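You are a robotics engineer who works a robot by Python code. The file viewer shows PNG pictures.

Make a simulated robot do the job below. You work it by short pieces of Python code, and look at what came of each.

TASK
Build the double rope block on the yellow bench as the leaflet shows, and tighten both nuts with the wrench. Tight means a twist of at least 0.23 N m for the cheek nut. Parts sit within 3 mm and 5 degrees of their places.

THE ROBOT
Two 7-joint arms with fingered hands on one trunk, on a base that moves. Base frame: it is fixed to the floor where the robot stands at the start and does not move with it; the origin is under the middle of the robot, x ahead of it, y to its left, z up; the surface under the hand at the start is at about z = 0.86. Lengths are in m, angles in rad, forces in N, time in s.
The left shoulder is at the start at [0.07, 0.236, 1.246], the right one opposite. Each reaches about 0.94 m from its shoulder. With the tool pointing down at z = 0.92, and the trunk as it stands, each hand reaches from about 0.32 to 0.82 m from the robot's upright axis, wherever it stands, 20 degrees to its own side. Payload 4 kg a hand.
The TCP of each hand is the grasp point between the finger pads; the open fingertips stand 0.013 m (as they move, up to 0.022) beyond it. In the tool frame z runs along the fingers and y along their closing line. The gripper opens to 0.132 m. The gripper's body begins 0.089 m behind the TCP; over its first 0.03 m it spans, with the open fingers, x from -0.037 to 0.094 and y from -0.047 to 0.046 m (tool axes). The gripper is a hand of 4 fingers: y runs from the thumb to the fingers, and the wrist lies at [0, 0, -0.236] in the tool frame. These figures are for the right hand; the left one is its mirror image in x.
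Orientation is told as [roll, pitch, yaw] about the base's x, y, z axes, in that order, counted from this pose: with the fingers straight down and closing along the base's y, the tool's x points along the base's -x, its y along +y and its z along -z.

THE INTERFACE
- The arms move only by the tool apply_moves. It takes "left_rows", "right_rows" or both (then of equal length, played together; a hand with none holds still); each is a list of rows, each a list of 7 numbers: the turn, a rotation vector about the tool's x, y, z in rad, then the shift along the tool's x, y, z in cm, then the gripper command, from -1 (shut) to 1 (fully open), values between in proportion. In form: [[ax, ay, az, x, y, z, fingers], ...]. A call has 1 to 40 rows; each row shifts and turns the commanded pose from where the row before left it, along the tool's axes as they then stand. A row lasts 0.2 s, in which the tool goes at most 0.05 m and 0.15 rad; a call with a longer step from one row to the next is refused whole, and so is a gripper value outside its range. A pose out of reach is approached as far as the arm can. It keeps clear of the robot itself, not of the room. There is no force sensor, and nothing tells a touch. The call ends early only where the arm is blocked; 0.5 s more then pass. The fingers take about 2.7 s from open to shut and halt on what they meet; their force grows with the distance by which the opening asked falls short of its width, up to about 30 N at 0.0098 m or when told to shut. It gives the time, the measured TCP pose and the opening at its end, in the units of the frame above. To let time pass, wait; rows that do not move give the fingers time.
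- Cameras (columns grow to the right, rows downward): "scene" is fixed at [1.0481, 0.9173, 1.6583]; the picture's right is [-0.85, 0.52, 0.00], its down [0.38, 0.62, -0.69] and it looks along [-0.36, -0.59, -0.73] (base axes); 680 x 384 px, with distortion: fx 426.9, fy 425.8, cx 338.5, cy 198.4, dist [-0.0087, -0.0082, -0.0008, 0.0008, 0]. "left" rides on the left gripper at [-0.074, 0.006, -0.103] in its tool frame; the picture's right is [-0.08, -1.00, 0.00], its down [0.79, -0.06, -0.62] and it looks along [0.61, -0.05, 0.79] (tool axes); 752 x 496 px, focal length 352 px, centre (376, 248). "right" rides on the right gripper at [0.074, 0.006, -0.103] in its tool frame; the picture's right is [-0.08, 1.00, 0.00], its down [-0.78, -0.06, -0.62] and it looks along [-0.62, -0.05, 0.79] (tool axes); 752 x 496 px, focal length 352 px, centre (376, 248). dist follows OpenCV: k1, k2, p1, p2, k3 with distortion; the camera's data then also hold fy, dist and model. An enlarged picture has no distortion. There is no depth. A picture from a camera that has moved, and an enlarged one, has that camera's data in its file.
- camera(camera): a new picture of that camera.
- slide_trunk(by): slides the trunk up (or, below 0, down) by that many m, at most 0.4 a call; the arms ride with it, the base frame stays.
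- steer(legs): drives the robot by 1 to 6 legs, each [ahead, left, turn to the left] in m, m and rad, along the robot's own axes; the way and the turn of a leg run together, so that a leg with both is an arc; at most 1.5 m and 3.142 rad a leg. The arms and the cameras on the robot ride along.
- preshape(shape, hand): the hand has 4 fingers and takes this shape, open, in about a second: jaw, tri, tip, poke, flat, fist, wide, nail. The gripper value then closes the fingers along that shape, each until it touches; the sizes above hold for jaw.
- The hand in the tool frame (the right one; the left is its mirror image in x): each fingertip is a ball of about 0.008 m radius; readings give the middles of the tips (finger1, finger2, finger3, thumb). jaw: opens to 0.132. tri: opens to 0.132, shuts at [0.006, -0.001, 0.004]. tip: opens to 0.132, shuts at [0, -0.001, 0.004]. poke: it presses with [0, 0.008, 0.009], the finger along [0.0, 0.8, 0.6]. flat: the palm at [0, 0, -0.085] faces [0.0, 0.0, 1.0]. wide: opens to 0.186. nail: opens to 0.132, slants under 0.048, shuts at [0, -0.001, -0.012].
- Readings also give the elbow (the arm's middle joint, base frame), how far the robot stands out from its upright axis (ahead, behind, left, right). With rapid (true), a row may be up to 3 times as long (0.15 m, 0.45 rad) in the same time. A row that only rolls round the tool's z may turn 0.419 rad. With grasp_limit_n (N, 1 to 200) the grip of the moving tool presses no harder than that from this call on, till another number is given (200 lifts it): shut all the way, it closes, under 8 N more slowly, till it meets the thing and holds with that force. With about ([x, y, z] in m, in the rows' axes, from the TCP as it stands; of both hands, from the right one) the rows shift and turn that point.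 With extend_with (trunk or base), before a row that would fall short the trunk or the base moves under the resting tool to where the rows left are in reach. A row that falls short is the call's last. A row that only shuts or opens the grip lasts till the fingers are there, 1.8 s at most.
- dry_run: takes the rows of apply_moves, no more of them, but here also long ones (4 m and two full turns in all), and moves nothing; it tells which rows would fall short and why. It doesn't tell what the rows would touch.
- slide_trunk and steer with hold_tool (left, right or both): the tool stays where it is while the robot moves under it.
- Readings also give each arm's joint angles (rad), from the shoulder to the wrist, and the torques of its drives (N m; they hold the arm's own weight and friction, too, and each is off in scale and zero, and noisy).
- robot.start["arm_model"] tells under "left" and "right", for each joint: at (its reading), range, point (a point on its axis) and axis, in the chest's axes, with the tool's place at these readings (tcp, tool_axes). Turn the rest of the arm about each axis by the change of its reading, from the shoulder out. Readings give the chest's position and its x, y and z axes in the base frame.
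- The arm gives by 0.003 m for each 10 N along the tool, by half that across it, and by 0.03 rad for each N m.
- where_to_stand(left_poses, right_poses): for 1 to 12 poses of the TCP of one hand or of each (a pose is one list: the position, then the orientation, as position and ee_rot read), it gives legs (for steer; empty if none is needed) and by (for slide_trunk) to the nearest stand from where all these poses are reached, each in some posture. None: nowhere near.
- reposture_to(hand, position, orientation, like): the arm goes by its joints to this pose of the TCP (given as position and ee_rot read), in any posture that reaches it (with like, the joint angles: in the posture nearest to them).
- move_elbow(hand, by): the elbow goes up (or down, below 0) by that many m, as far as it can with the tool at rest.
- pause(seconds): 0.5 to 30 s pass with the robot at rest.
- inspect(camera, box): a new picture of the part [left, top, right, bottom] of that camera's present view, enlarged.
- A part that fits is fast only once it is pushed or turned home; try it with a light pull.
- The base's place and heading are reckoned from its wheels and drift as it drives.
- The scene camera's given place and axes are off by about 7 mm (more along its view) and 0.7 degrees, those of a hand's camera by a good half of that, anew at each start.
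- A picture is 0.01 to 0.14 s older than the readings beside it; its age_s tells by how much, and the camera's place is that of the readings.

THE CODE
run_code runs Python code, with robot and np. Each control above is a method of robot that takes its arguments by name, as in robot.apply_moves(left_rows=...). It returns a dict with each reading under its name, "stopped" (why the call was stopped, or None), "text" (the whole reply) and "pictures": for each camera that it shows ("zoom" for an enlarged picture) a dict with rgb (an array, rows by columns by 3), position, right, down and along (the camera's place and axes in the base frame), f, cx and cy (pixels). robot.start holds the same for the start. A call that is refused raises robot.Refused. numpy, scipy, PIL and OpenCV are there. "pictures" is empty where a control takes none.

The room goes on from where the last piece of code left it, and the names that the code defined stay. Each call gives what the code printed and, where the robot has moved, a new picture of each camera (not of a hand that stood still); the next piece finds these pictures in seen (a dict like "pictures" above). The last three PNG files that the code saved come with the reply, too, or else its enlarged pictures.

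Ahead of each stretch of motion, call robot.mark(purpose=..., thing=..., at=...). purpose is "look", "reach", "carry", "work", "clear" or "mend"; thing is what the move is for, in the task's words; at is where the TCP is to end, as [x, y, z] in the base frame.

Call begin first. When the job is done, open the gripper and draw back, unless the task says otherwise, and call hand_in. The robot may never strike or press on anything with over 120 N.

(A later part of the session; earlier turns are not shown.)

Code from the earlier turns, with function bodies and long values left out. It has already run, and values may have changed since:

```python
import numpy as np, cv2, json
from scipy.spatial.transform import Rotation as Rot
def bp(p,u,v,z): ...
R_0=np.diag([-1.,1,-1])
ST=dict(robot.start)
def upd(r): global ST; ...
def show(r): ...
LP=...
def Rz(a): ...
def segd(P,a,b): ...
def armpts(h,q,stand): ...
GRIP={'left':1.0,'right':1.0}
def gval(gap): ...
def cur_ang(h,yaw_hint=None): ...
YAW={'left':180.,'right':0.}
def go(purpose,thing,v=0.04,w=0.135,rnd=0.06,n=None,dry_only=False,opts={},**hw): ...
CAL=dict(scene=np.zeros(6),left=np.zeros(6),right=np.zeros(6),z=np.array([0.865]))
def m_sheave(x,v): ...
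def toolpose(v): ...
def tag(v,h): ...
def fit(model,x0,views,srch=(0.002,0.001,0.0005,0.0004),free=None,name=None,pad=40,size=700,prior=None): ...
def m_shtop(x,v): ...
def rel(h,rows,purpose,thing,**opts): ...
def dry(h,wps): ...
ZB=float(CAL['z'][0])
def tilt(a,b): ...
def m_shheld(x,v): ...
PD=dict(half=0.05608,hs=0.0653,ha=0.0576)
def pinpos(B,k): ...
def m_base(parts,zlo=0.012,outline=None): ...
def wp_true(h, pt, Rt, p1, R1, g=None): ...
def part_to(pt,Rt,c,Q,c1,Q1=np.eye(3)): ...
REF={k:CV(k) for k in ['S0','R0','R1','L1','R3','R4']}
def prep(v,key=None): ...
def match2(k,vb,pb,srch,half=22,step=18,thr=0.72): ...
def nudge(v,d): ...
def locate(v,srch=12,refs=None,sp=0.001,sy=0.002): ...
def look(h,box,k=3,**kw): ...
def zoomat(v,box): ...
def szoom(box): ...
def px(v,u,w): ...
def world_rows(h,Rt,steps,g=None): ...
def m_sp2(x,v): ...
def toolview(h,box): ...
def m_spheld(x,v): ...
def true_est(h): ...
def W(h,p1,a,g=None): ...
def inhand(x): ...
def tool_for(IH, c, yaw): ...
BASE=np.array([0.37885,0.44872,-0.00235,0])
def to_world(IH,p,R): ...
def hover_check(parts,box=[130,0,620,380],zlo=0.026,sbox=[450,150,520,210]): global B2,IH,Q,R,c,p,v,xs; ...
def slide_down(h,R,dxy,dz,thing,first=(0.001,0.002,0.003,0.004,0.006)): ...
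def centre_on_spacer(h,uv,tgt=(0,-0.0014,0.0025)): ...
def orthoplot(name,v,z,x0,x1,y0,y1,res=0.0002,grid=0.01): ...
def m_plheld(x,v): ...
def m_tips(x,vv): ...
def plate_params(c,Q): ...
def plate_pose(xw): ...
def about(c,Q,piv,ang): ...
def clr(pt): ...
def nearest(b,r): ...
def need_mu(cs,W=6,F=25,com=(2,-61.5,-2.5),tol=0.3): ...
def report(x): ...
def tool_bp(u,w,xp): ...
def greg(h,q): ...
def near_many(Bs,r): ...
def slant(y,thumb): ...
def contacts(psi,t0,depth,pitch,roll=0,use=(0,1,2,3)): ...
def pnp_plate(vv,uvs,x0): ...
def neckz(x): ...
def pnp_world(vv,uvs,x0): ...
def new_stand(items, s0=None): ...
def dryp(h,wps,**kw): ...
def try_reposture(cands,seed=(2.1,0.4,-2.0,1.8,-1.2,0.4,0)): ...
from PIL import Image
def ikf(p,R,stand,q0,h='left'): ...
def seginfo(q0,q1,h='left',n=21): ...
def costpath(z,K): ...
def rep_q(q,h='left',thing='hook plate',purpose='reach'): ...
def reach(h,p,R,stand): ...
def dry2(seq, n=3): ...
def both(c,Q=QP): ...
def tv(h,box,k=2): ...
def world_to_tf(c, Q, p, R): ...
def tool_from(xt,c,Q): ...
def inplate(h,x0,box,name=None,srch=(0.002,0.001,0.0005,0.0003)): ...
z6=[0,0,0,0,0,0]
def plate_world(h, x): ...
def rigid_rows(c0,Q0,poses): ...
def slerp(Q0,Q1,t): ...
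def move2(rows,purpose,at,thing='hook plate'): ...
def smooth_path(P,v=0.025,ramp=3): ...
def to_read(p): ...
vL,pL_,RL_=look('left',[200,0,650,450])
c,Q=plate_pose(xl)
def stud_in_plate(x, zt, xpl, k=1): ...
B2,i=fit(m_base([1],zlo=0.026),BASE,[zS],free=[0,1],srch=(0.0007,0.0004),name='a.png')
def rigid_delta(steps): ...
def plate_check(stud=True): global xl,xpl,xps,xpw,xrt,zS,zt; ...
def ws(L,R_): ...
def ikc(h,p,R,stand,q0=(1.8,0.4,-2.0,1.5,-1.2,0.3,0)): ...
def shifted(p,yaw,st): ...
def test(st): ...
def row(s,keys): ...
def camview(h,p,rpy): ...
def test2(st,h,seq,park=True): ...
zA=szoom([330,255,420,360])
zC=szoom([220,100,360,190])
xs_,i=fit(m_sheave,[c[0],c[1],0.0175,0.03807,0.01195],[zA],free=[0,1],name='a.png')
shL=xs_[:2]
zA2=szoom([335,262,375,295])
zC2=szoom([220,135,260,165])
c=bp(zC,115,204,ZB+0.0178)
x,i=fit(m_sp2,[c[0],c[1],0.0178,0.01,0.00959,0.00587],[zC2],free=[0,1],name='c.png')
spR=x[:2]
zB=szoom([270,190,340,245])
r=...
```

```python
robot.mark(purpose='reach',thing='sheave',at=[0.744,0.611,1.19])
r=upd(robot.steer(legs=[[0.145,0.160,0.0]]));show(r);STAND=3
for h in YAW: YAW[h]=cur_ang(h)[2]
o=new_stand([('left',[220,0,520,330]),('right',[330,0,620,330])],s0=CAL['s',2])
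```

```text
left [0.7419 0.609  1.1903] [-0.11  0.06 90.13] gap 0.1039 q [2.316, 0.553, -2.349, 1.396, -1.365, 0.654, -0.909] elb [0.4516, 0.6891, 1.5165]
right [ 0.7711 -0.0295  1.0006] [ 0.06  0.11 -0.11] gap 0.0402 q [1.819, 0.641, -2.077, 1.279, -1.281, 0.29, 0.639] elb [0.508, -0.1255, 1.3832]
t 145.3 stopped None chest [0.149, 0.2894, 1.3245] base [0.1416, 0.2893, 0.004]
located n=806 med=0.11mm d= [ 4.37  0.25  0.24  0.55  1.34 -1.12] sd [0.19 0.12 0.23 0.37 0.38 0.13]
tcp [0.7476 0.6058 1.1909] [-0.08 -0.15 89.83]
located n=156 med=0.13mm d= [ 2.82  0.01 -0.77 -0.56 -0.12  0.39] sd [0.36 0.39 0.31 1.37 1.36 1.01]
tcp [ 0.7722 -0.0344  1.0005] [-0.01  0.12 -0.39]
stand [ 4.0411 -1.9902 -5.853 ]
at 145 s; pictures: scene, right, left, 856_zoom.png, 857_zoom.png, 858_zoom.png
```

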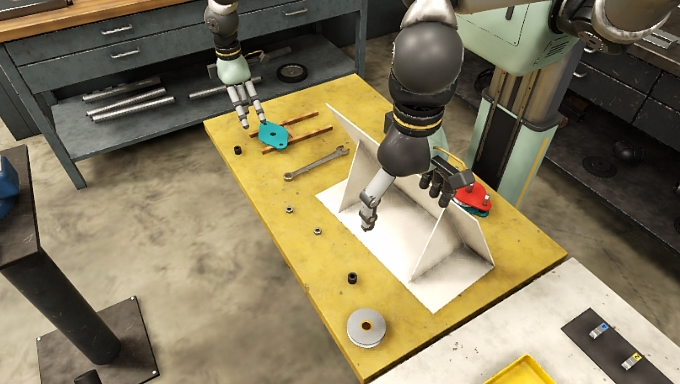

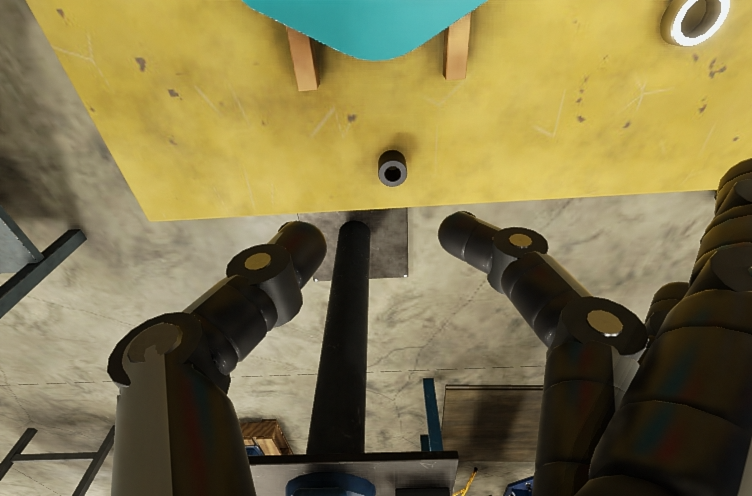

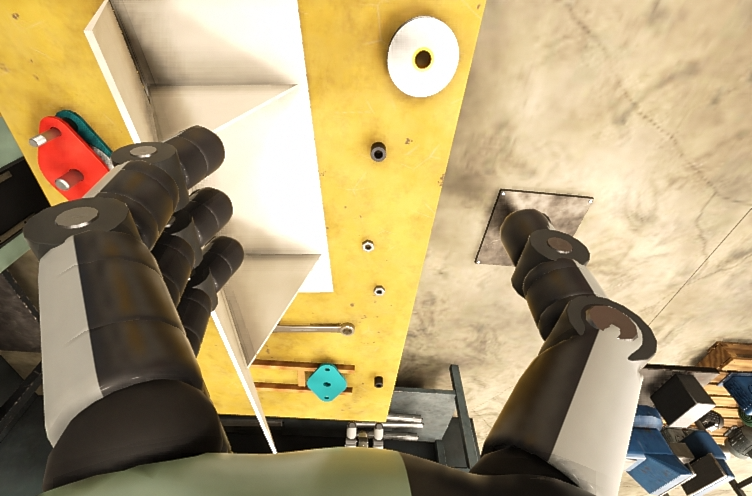

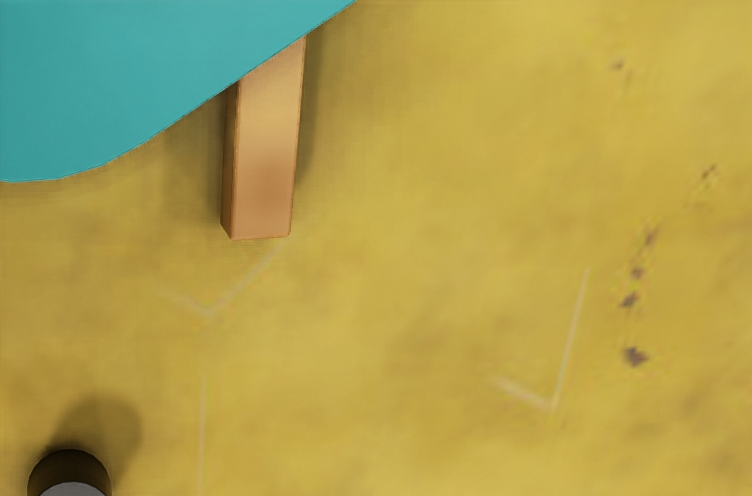

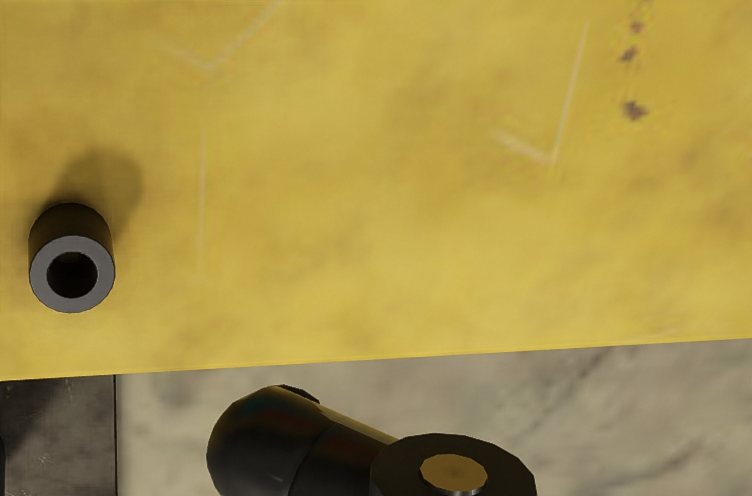

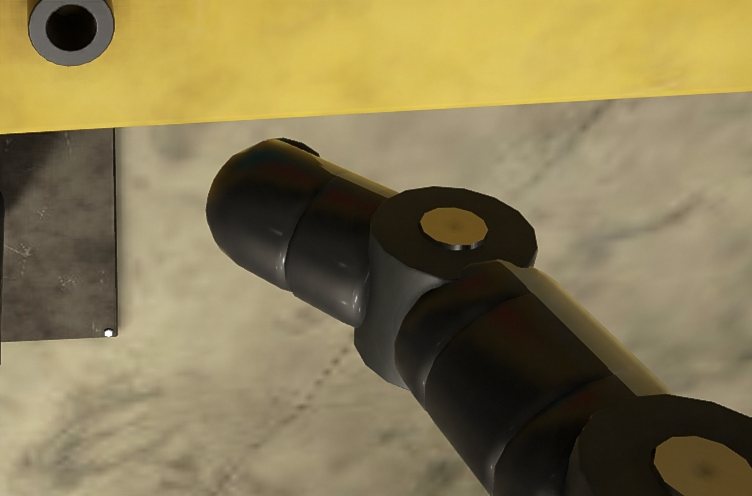

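```python
wl=W('left',[*shL,0.925],89,gval(0.098));wr=W('right',[*spR,0.915],0,gval(0.038))
r=go('reach','sheave',v=0.042,left=[(wl[0]*[1,1,0]+[-0.005,0,1.08],89,gval(0.1)),wl],right=[wr])
def armclear(h):
    b=ST['robot x, y, heading'];pp=armpts(h,np.array(ST[h+'_joint angles']),(b[0]+0.004,b[1],b[2],ST['chest position'][2]-1.245))
    return [round(float(segd(LP,pp[i],pp[i+1])),3) for i in (3,4,5)]
print(armclear('left'))
```

```text
9 rows: every row is in reach
left [0.7943 0.6168 0.9262] [ 0.06 -0.29 89.04] gap 0.0987 q [1.695, 0.511, -2.203, 1.079, -1.103, 0.349, -0.976] elb [0.5236, 0.6743, 1.3484]
right [ 0.8034 -0.0255  0.9167] [-0.23 -0.17  0.4 ] gap 0.0382 q [1.63, 0.499, -2.112, 1.004, -1.148, 0.305, 0.559] elb [0.5328, -0.0867, 1.3288]
t 147.6 stopped None chest [0.1475, 0.2903, 1.3244] base [0.1414, 0.2892, 0.002]
[0.168, 0.177, 0.172]
at 148 s; pictures: scene, right, left
```

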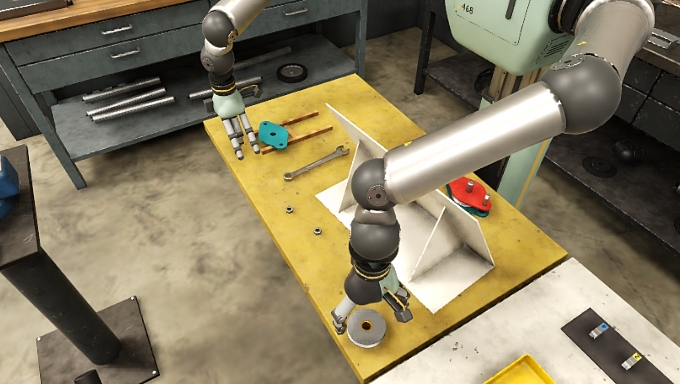

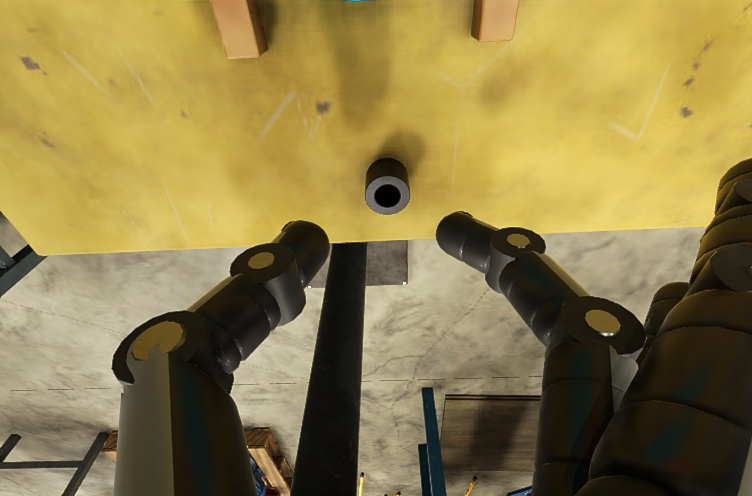

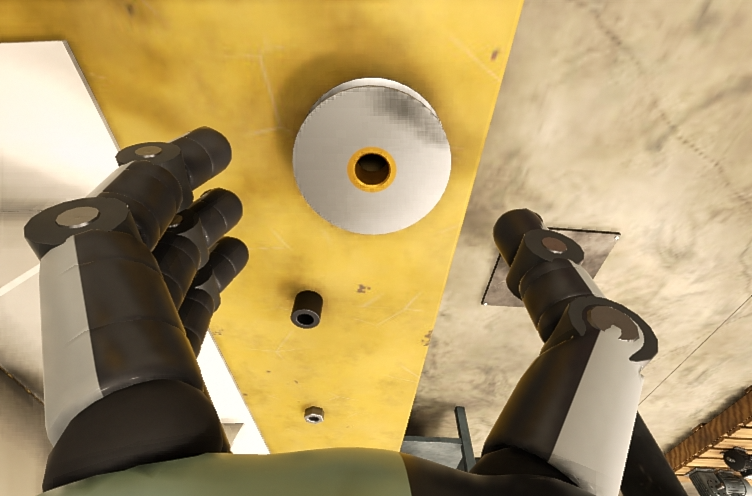

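```python
def sheave_tool(h,c_guess,box,free=[0,1,2,3,4],name='b.png',t0=(0,0),srch=(0.004,0.002,0.001,0.0005,0.0003)):
    zt=toolview(h,box);x,i=fit(m_shheld,[*c_guess,*t0],[zt],free=free,srch=srch,name=name);print('sheave in tool',np.round(x*1000,2),i);return x
pl,Rl=true_est('left');g=R_0@Rl.T@(np.r_[shL,ZB+0.0175]-pl);print(g*1000)
xsh=sheave_tool('left',g,[250,70,500,240])
pr,Rr=true_est('right');print(R_0@Rr.T@(np.r_[spR,ZB+0.0178]-pr)*1000)
zt=toolview('right',[325,142,450,225]);g=R_0@Rr.T@(np.r_[spR,ZB+0.0178]-pr)
xsp,i=fit(m_spheld,[*g,0,0],[zt],free=[0,1,2],srch=(0.003,0.0015,0.0007,0.0003),name='a.png',pad=80);print(xsp*1000,i)
```

```text
[ -1.4775  -0.2501 -47.2159]
sheave in tool [ -0.31  -0.89 -47.8   -0.04   0.7 ] n=104/108 med=0.024mm in=0.97
[ -0.4639   1.5862 -37.4157]
[  0.6266   2.8744 -35.4305   0.       0.    ] n=78/80 med=0.048mm in=0.95
at 148 s; pictures: b.png, a.png
```

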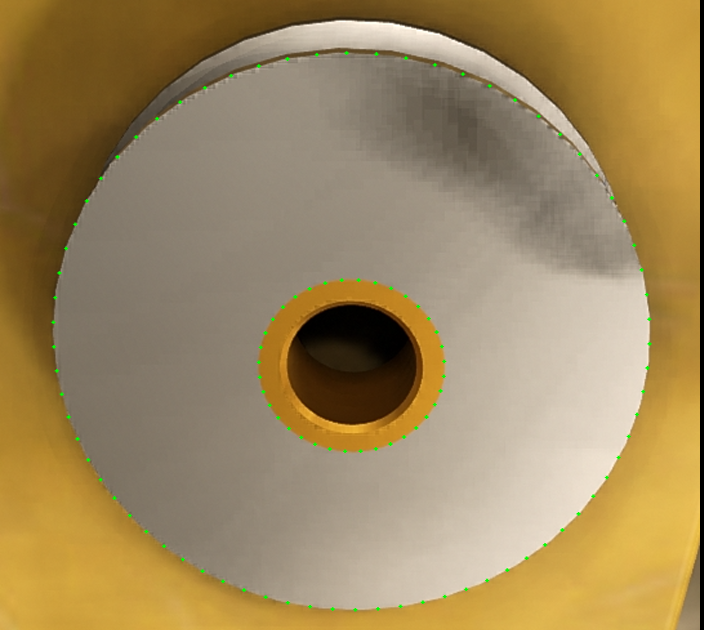

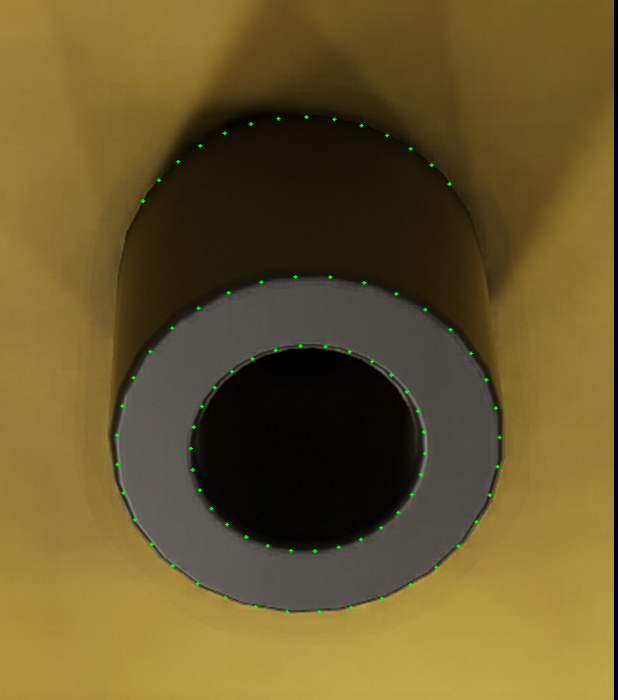

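```python
def tf_rows(h,d,fr,g=None,lead=None):
    # d: shift in the tool-riding frame (z up), split by fractions; sideways part is done early
    g=GRIP[h] if g is None else g;fr=np.array(fr,float);fr/=fr.sum();n=len(fr)
    fx=np.array(([0.6,0.4]+[0]*n)[:n]) if lead is None else np.array(lead)
    return [[0,0,0,*[float(a) for a in R_0@np.array([d[0]*b,d[1]*b,d[2]*a_])*100],float(g)] for a_,b in zip(fr,fx)]
dL=xsh[:3]-[0,-0.0005,0.002];dR=np.array([0.0006,0.0029,-0.0358])-[0,-0.0014,0.0025]
fr=[2,3,3,2,1]
r=move2(dict(left_rows=tf_rows('left',dL,fr),right_rows=tf_rows('right',dR,fr)),'reach',[*shL,ZB+0.0155],'sheave')
xsh=sheave_tool('left',[0,-0.0005,0.002],[220,100,520,310])
zt=toolview('right',[314,192,439,275]);xsp,i=fit(m_spheld,[0,-0.0014,0.0025,0,0],[zt],free=[0,1,2],srch=(0.003,0.0015,0.0007,0.0003),name='a.png',pad=80);print(xsp*1000,i)
print(ST['left_fingertips'],ST['right_fingertips'],armclear('left'))
```

```text
left [0.794  0.6163 0.8757] [ 0.06 -0.29 89.04] gap 0.0987 q [1.574, 0.48, -2.161, 0.974, -1.068, 0.314, -1.018] elb [0.529, 0.6652, 1.3079]
right [ 0.8045 -0.0199  0.877 ] [-0.23 -0.06  0.4 ] gap 0.0382 q [1.555, 0.461, -2.115, 0.932, -1.1, 0.298, 0.55] elb [0.5367, -0.0728, 1.301]
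t 148.9 stopped None chest [0.1482, 0.2894, 1.3232] base [0.1414, 0.2892, 0.002]
sheave in tool [-0.04  0.3   2.64 -0.12  0.73] n=108/108 med=0.027mm in=0.99
[-0.0229 -2.1654  3.3883  0.      0.    ] n=79/80 med=0.050mm in=0.96
[[-0.0239, 0.0565, 0.0048], [-0.0006, 0.0573, 0.0052], [0.0227, 0.0585, 0.0054], [0.0004, -0.0585, 0.0039]] [[0.0225, 0.1024, -0.0126], [-0.0003, 0.0275, 0.0048], [-0.023, 0.1025, -0.0124], [-0.0002, -0.0294, 0.0027]] [0.129, 0.168, 0.173]
at 149 s; pictures: scene, right, left, b.png, a.png
```

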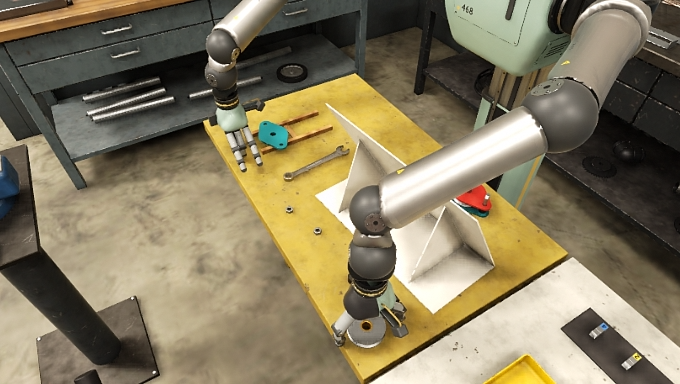

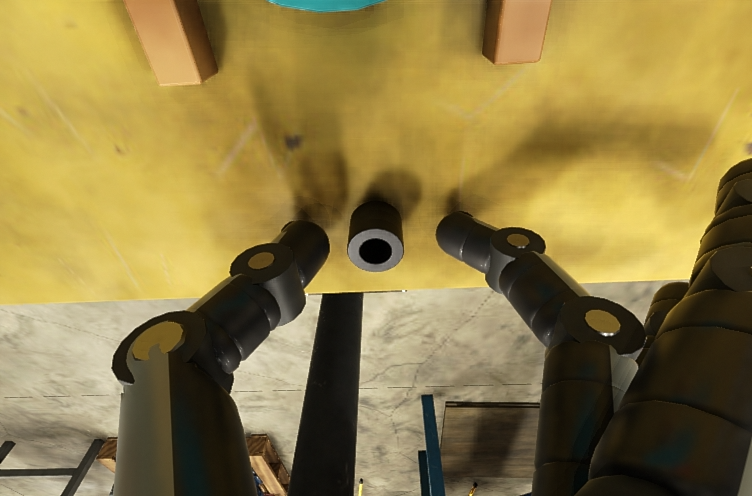

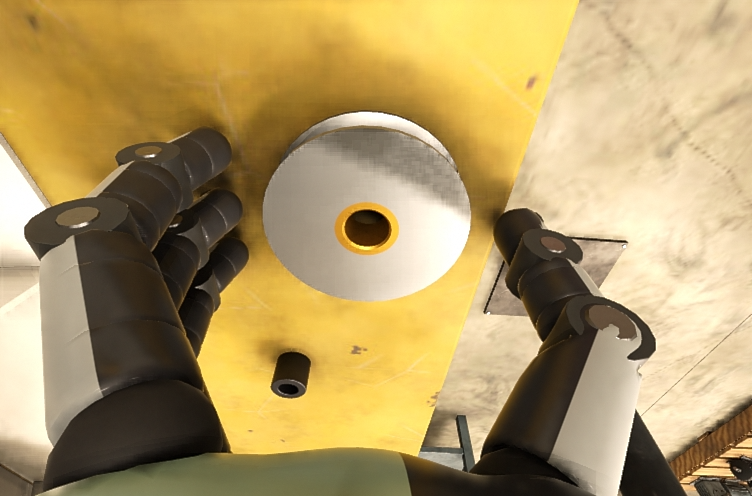

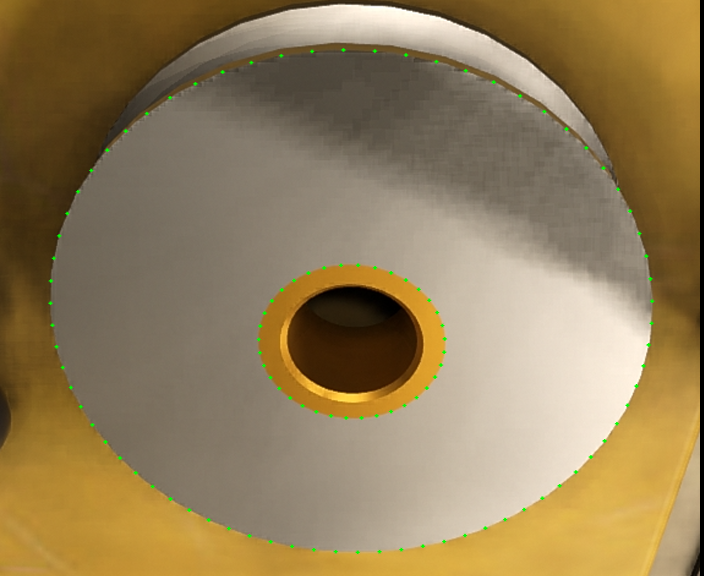

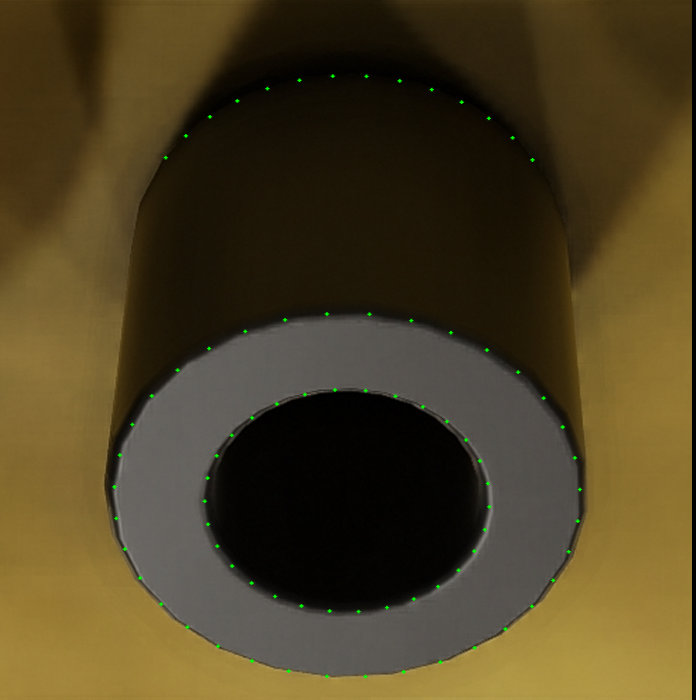

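```python
robot.mark(purpose='reach',thing='sheave',at=[round(float(a),4) for a in ST['left_position']])
r=upd(robot.apply_moves(left_rows=[z6+[-1]],right_rows=[z6+[-1]],grasp_limit_n=13));GRIP['left']=GRIP['right']=-1
print(ST['left_finger_gap'],ST['right_finger_gap'])
up=[z6+[-1]]*2+[[0,0,0,0,0,-a,-1] for a in (0.4,0.8,1.0)]
r=move2(dict(left_rows=up,right_rows=up),'carry',[*shL,ZB+0.038],'sheave')
xsh=sheave_tool('left',xsh[:3],[220,100,520,310])
zt=toolview('right',[314,192,439,275]);xsp,i=fit(m_spheld,xsp,[zt],srch=(0.002,0.0007,0.0003,0.00015),name='a.png',pad=80);print(xsp*1000,i)
print(ST['left_fingertips'],ST['right_fingertips'])
```

```text
0.0632 0.017
left [0.7957 0.6174 0.8979] [ 0.06 -0.29 89.04] gap 0.0629 q [1.621, 0.504, -2.15, 1.021, -1.105, 0.309, -1.012] elb [0.5266, 0.6734, 1.3226]
right [ 0.8036 -0.0195  0.8986] [-0.34 -0.23  0.34] gap 0.017 q [1.599, 0.487, -2.1, 0.986, -1.136, 0.288, 0.559] elb [0.5326, -0.0824, 1.318]
t 153.5 stopped None chest [0.1496, 0.2903, 1.323] base [0.1414, 0.2892, 0.002]
sheave in tool [0.01 0.55 3.35 0.14 0.28] n=102/108 med=0.025mm in=0.99
[-0.0596 -0.7105  3.605  -1.6004  0.8436] n=74/80 med=0.025mm in=1.00
[[-0.0233, 0.0363, 0.0046], [-0.0001, 0.0437, 0.005], [0.0228, 0.035, 0.0049], [-0.0004, -0.0432, 0.0045]] [[0.0231, 0.0781, 0.0028], [-0.0001, 0.0135, 0.0053], [-0.0236, 0.0784, 0.0038], [-0.0001, -0.0182, 0.0033]]
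at 154 s; pictures: scene, right, left, b.png, a.png
```

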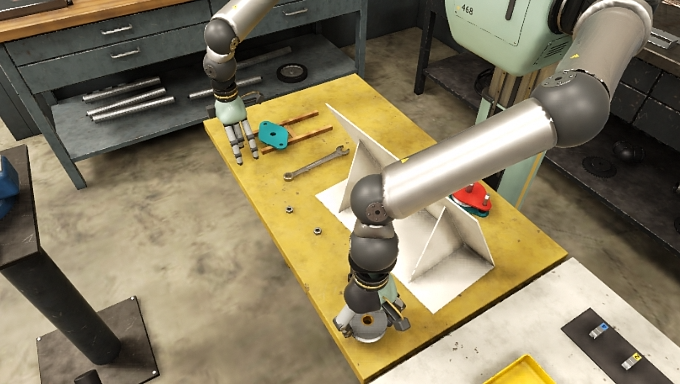

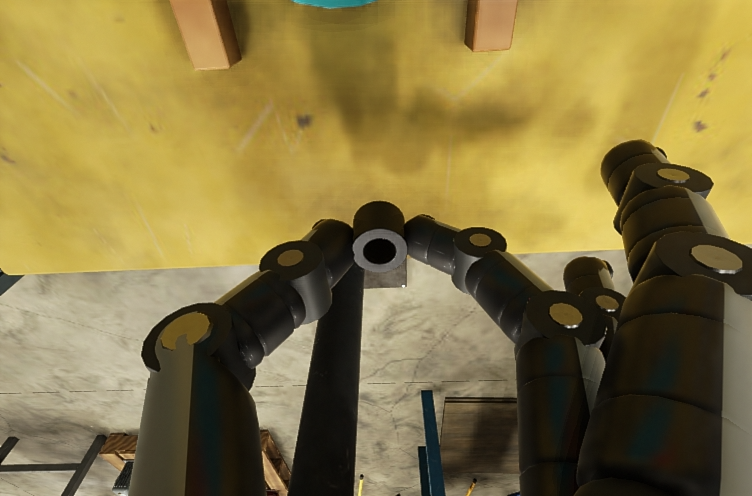

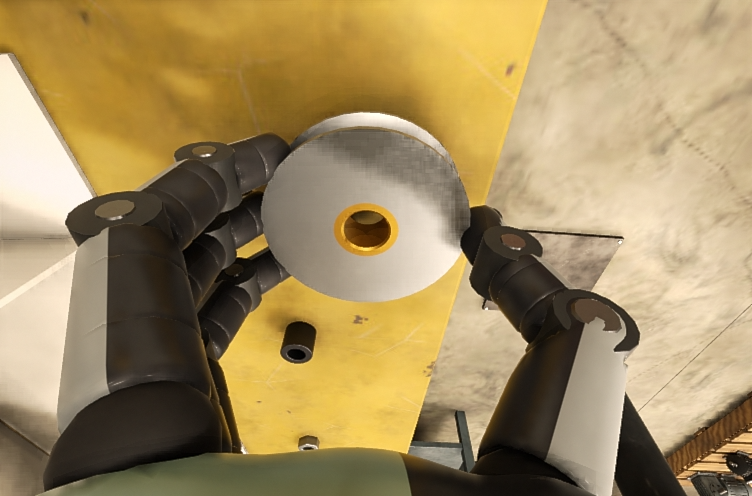

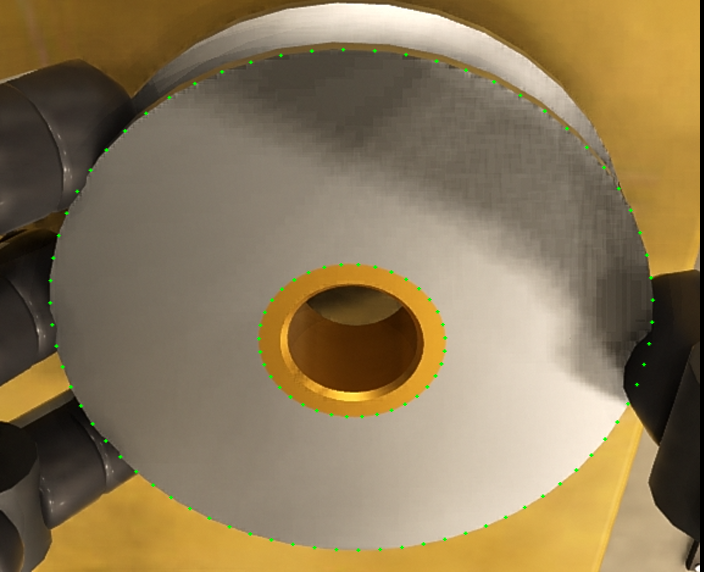

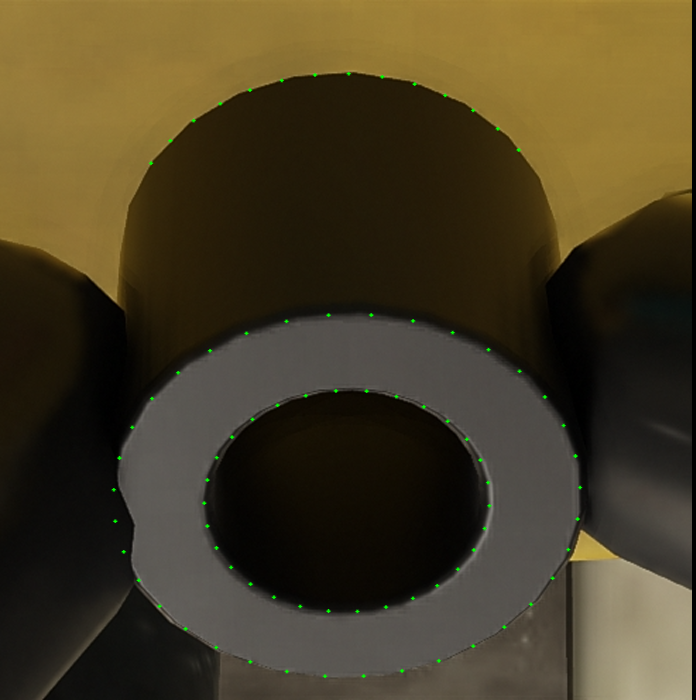

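```python
r=go('carry','sheave',v=0.04,left=[(np.array([0.785,0.61,1.05]),89,None),(np.array([0.745,0.59,1.19]),89,None),(np.array([0.63,0.53,1.19]),89,None)],
     right=[(np.array([0.795,-0.02,0.97]),10,None),(np.array([0.66,0.07,0.99]),80,None)])
if r is not None and not r['stopped']:
    robot.mark(purpose='carry',thing='sheave',at=[0.49,0.53,1.19])
    r=upd(robot.steer(legs=[[-0.14,0.0,0.0]]));show(r);STAND=4
    for h in YAW: YAW[h]=cur_ang(h)[2]
    o=new_stand([('left',[130,0,520,330]),('right',[130,0,620,200])],s0=CAL['s',3]);Image.fromarray(o[0][0]['rgb']).save('a.png')
```

```text
13 rows: every row is in reach
left [0.6296 0.528  1.1897] [ 0.17  0.06 89.04] gap 0.0628 q [2.454, 0.677, -2.208, 1.946, -1.312, 0.599, -0.464] elb [0.4046, 0.7242, 1.5346]
right [0.6603 0.0687 0.9917] [ 0.63 -0.06 79.98] gap 0.0169 q [1.957, 0.661, -2.18, 1.854, -1.138, 0.197, -0.248] elb [0.4904, -0.1382, 1.4157]
t 157.2 stopped None chest [0.1468, 0.2899, 1.3237] base [0.1414, 0.2892, 0.002]
left [0.4877 0.5282 1.1914] [ 0.    0.11 89.27] gap 0.0628 q [2.452, 0.677, -2.208, 1.944, -1.312, 0.597, -0.466] elb [0.2672, 0.7241, 1.5359]
right [0.5201 0.0697 0.9921] [ 0.   -0.46 80.16] gap 0.0168 q [1.957, 0.668, -2.178, 1.861, -1.133, 0.187, -0.246] elb [0.3522, -0.1363, 1.4165]
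t 159.1 stopped None chest [0.0086, 0.29, 1.3247] base [0.003, 0.2902, 0.008]
located n=397 med=0.12mm d= [-2.4  -0.91  0.29 -0.37 -2.12 -0.21] sd [0.25 0.28 0.36 0.65 0.38 0.25]
tcp [0.491  0.5265 1.1916] [-0.04  0.06 88.78]
located n=233 med=0.14mm d= [-1.83 -0.43 -0.25 -0.68 -0.66 -1.34] sd [0.27 0.32 0.17 1.38 0.93 0.56]
tcp [0.5199 0.0661 0.9927] [-0.03 -0.41 79.76]
stand [ 2.3594 -1.8585 -7.7992]
at 159 s; pictures: scene, right, left, a.png
```

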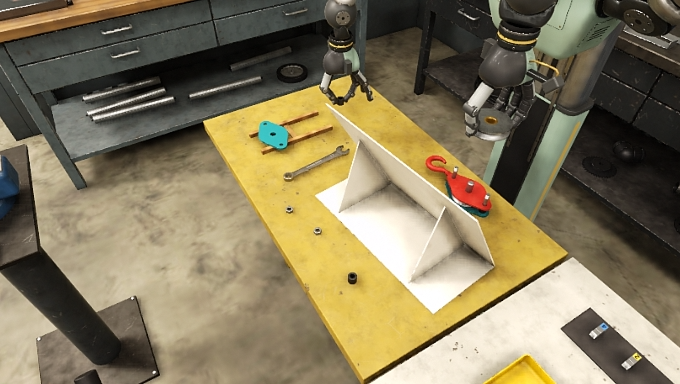

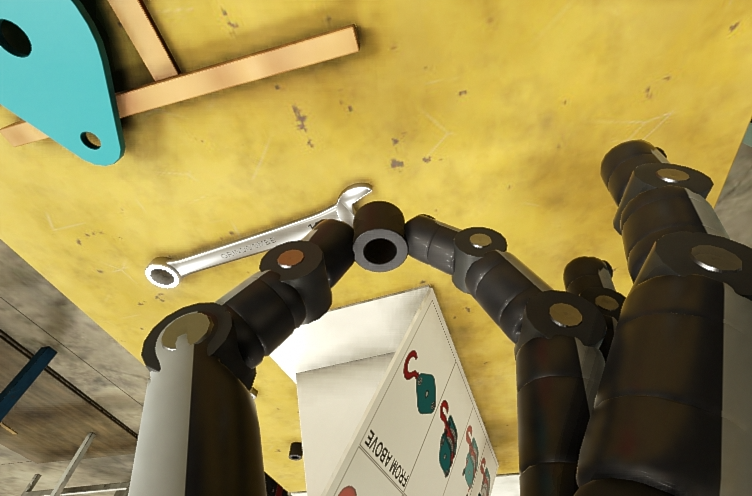

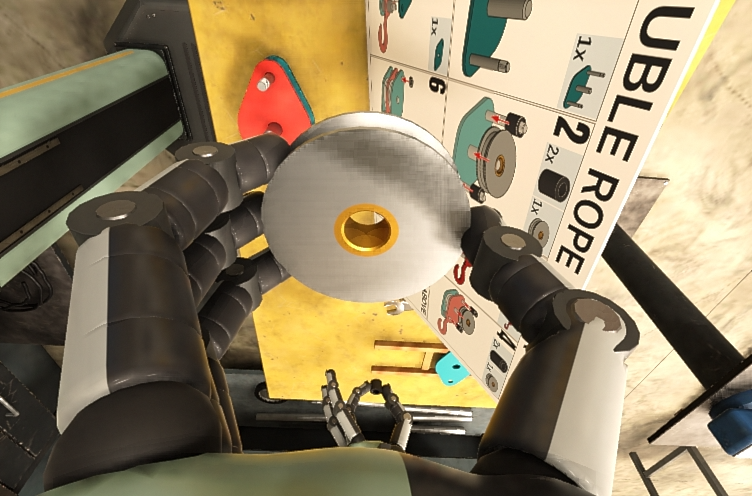

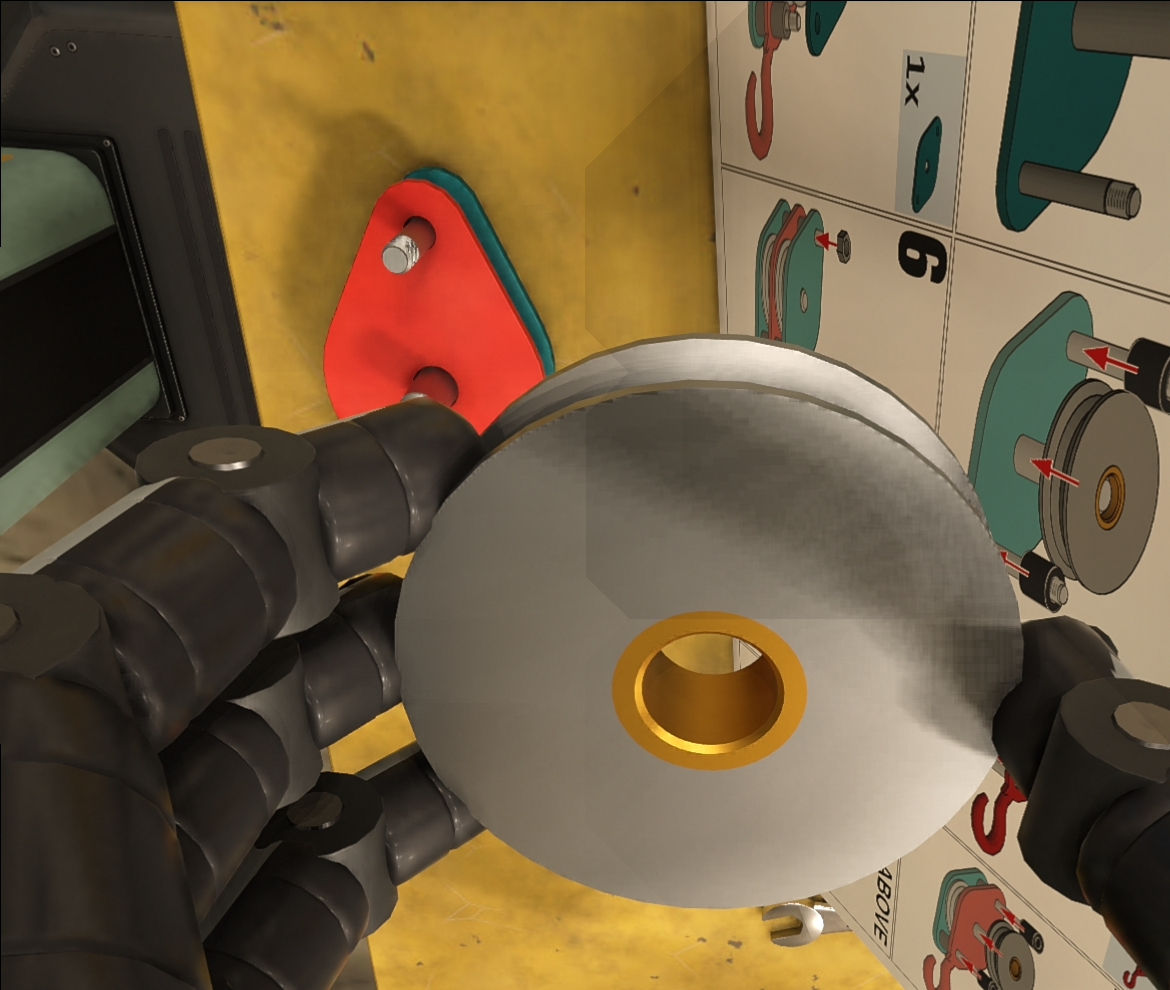

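```python
zS=szoom([415,150,505,222]);B3,i=fit(m_base([-1,0,1],zlo=0.031),BASE,[zS],free=[0,1,2],srch=(0.001,0.0005,0.0003),name='c.png');print('base (scene)',B3*1000,i)
xsh=sheave_tool('left',xsh[:3],[220,100,520,310],t0=xsh[3:],srch=(0.001,0.0005,0.0003));IHL=inhand(xsh)
pt,Rt=tool_for(IHL,[B3[0],B3[1],ZB+0.080],89);wl=W('left',pt,Rt)
wr=W('right',[0.385,0.26,0.97],89)
r=go('carry','sheave',v=0.035,left=[(wl[0]+[0.012,0.01,0.10],wl[1],None),wl],right=[(np.array([0.44,0.15,0.98]),86,None),wr])
```

```text
base (scene) [378.8864 448.7046  -2.3886   0.    ] n=120/132 med=0.115mm in=0.72
sheave in tool [ 0.03  0.45  3.62 -0.03  0.13] n=99/108 med=0.004mm in=0.99
11 rows: every row is in reach
left [0.3785 0.4512 0.9373] [ 0.11  0.11 89.27] gap 0.0625 q [1.866, 0.567, -2.218, 2.269, -1.037, -0.106, 0.0] elb [0.366, 0.6925, 1.3978]
right [0.3846 0.2614 0.9703] [ 0.23 -0.06 89.55] gap 0.0163 q [1.826, 0.236, -1.983, 2.11, -1.143, 0.04, 0.278] elb [0.4099, 0.0029, 1.4]
t 161.9 stopped None chest [0.0096, 0.2884, 1.3263] base [0.0032, 0.2902, 0.008]
at 162 s; pictures: scene, right, left, c.png, b.png
```

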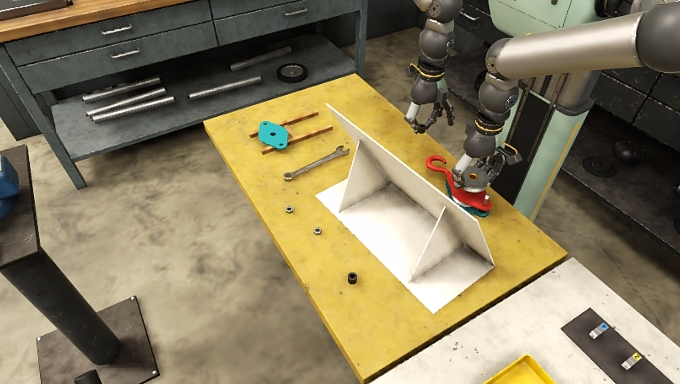

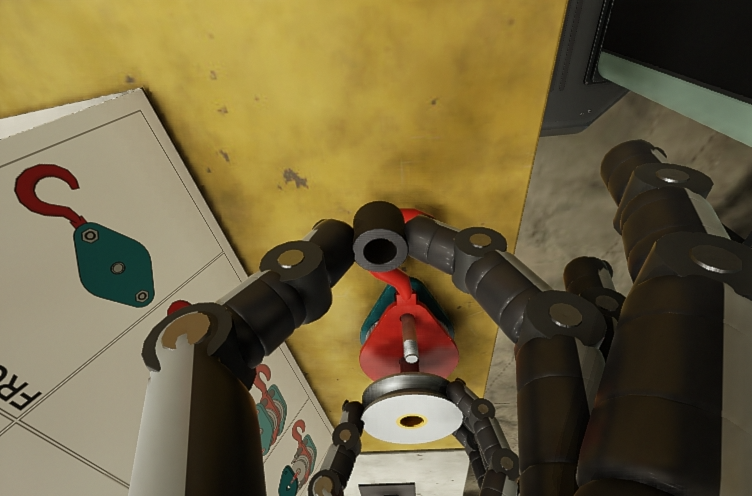

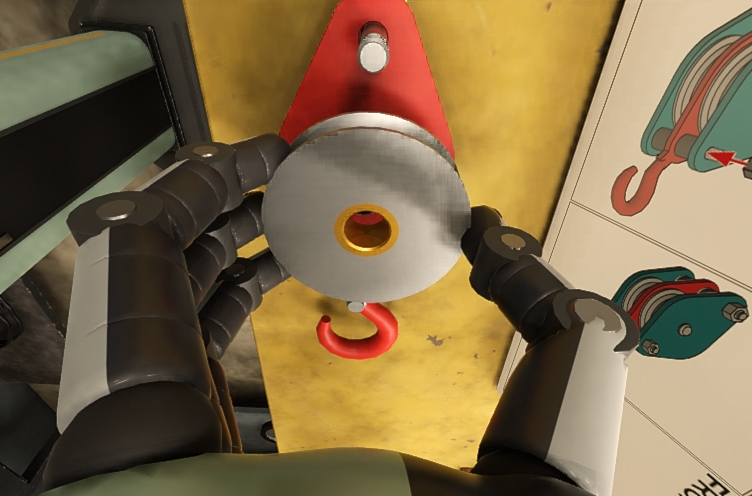

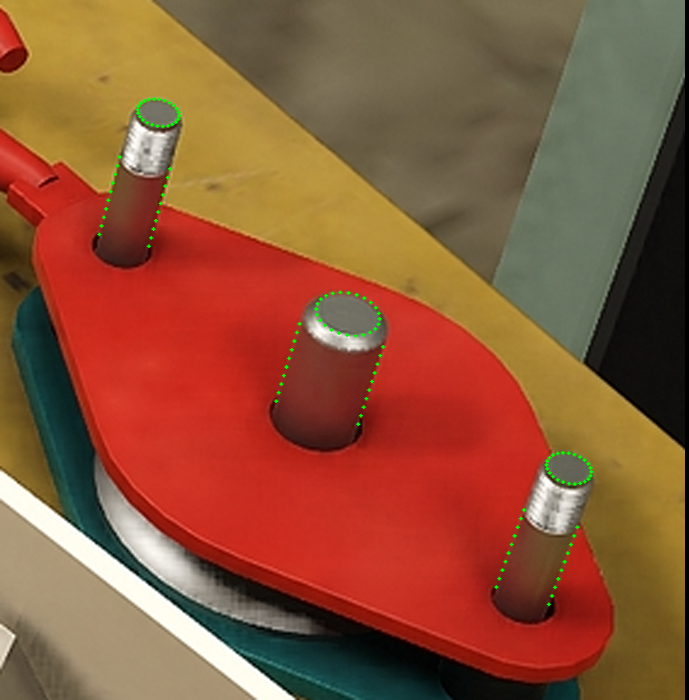

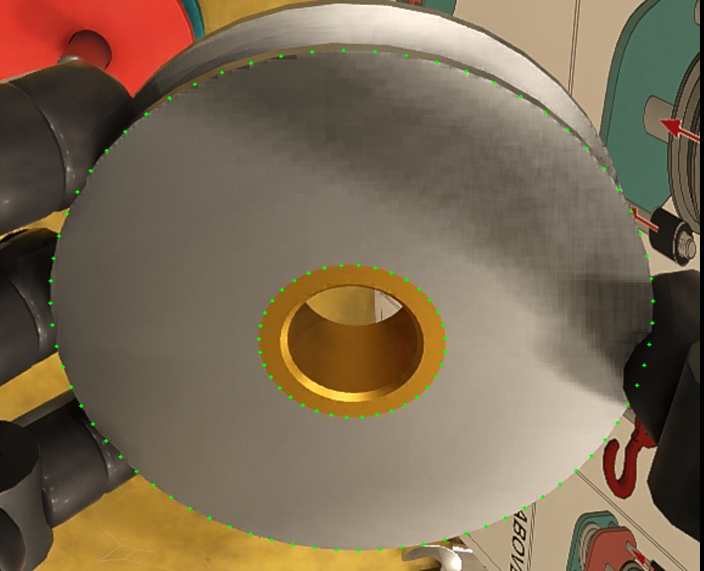

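```python
BASE[:3]=B3[:3]
def sheave_check():
    global vL,pL_,RL_,xsh,IHL,B2,c,Q
    vL,pL_,RL_=look('left',[170,0,620,450])
    xsh=sheave_tool('left',xsh[:3],[220,100,520,310],t0=xsh[3:],srch=(0.001,0.0005,0.0003),name=None);IHL=inhand(xsh)
    B2,i=fit(m_base([1,-1],zlo=0.031),BASE,[vL],free=[0,1,2,3],prior=[.002,.002,.0003,.0002],srch=(0.001,0.0005,0.0003),name='b.png');print('base',B2*1000,i)
    c,Q=to_world(IHL,pL_,RL_);bot=c-Q[:,2]*0.0175
    print('top',c*1000,'tilt',np.degrees(Q[:2,2]),'offset',(bot[:2]-B2[:2])*1000,'gap',(bot[2]-ZB-B2[3]-PD['ha'])*1000)
    zS=szoom([430,140,510,210]);x,i=fit(m_shheld,[*c,*(Rot.from_matrix(Q@Rz(-np.arctan2(Q[1,0],Q[0,0]))).as_rotvec()[:2]/10)],[zS],free=[0,1],srch=(0.001,0.0005),name='c.png');print('scene',x*1000,i)
sheave_check()
```

```text
located n=1082 med=0.14mm d= [-0.25 -1.    0.41  0.78  0.64  2.26] sd [0.1  0.06 0.1  0.2  0.19 0.21]
tcp [0.381  0.4497 0.9375] [ 0.05  0.04 88.83]
sheave in tool [ 0.11  0.39  3.71 -0.23  0.17] n=103/108 med=0.033mm in=0.99
base [378.6695 448.6108  -2.202   -0.1188] n=67/88 med=0.046mm in=0.96
top [380.6165 449.7918 941.1589] tilt [-0.0799  0.1348] offset [1.9714 1.1399] gap 4.70074972206018
scene [380.3661 449.7127 941.1589  -0.2353  -0.1394] n=94/108 med=0.111mm in=0.74
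at 162 s; pictures: b.png, c.png
```

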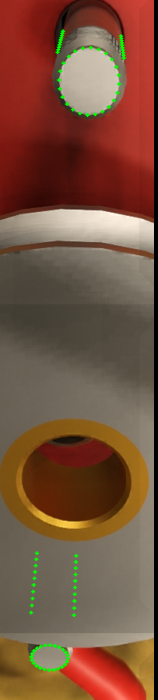

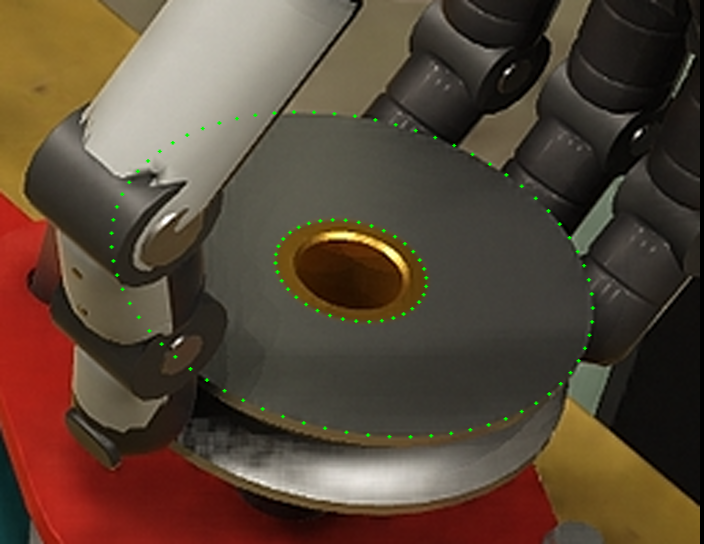

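```python
r=slide_down('left',RL_,[-0.0017,-0.0011],0.0325,'sheave')
sheave_check()
```

```text
left [0.377  0.4507 0.9037] [ 0.11  0.23 89.27] gap 0.0625 q [1.747, 0.572, -2.196, 2.22, -1.051, -0.188, -0.042] elb [0.3716, 0.6962, 1.3615]
right [0.3848 0.2629 0.9692] [ 0.    0.17 89.44] gap 0.0163 q [1.841, 0.222, -1.997, 2.114, -1.129, 0.042, 0.291] elb [0.4117, 0.0089, 1.4043]
t 163.9 stopped None chest [0.0081, 0.2918, 1.3264] base [0.0033, 0.2902, 0.008]
[[-0.0233, 0.0363, 0.0046], [0.0002, 0.0424, 0.0053], [0.0228, 0.035, 0.0049], [-0.0011, -0.0434, 0.0034]]
located n=585 med=0.16mm d= [-1.82  0.18 -0.89  1.25  0.33  1.91] sd [0.16 0.08 0.15 0.38 0.29 0.41]
tcp [0.3788 0.4489 0.9046] [ 0.07  0.08 88.82]
sheave in tool [ 0.04  0.34  3.9  -0.49 -0.1 ] n=98/108 med=0.034mm in=0.96
base [378.7094 448.6766  -2.2197  -0.0486] n=88/88 med=0.036mm in=1.00
top [378.4284 448.9397 908.4969] tilt [-0.2112  0.0217] offset [-0.2165  0.2565] gap -28.031412829511893
scene [378.2336 448.8984 908.4969  -0.0379  -0.3687] n=88/108 med=0.107mm in=0.66
at 164 s; pictures: scene, left, b.png, c.png
```

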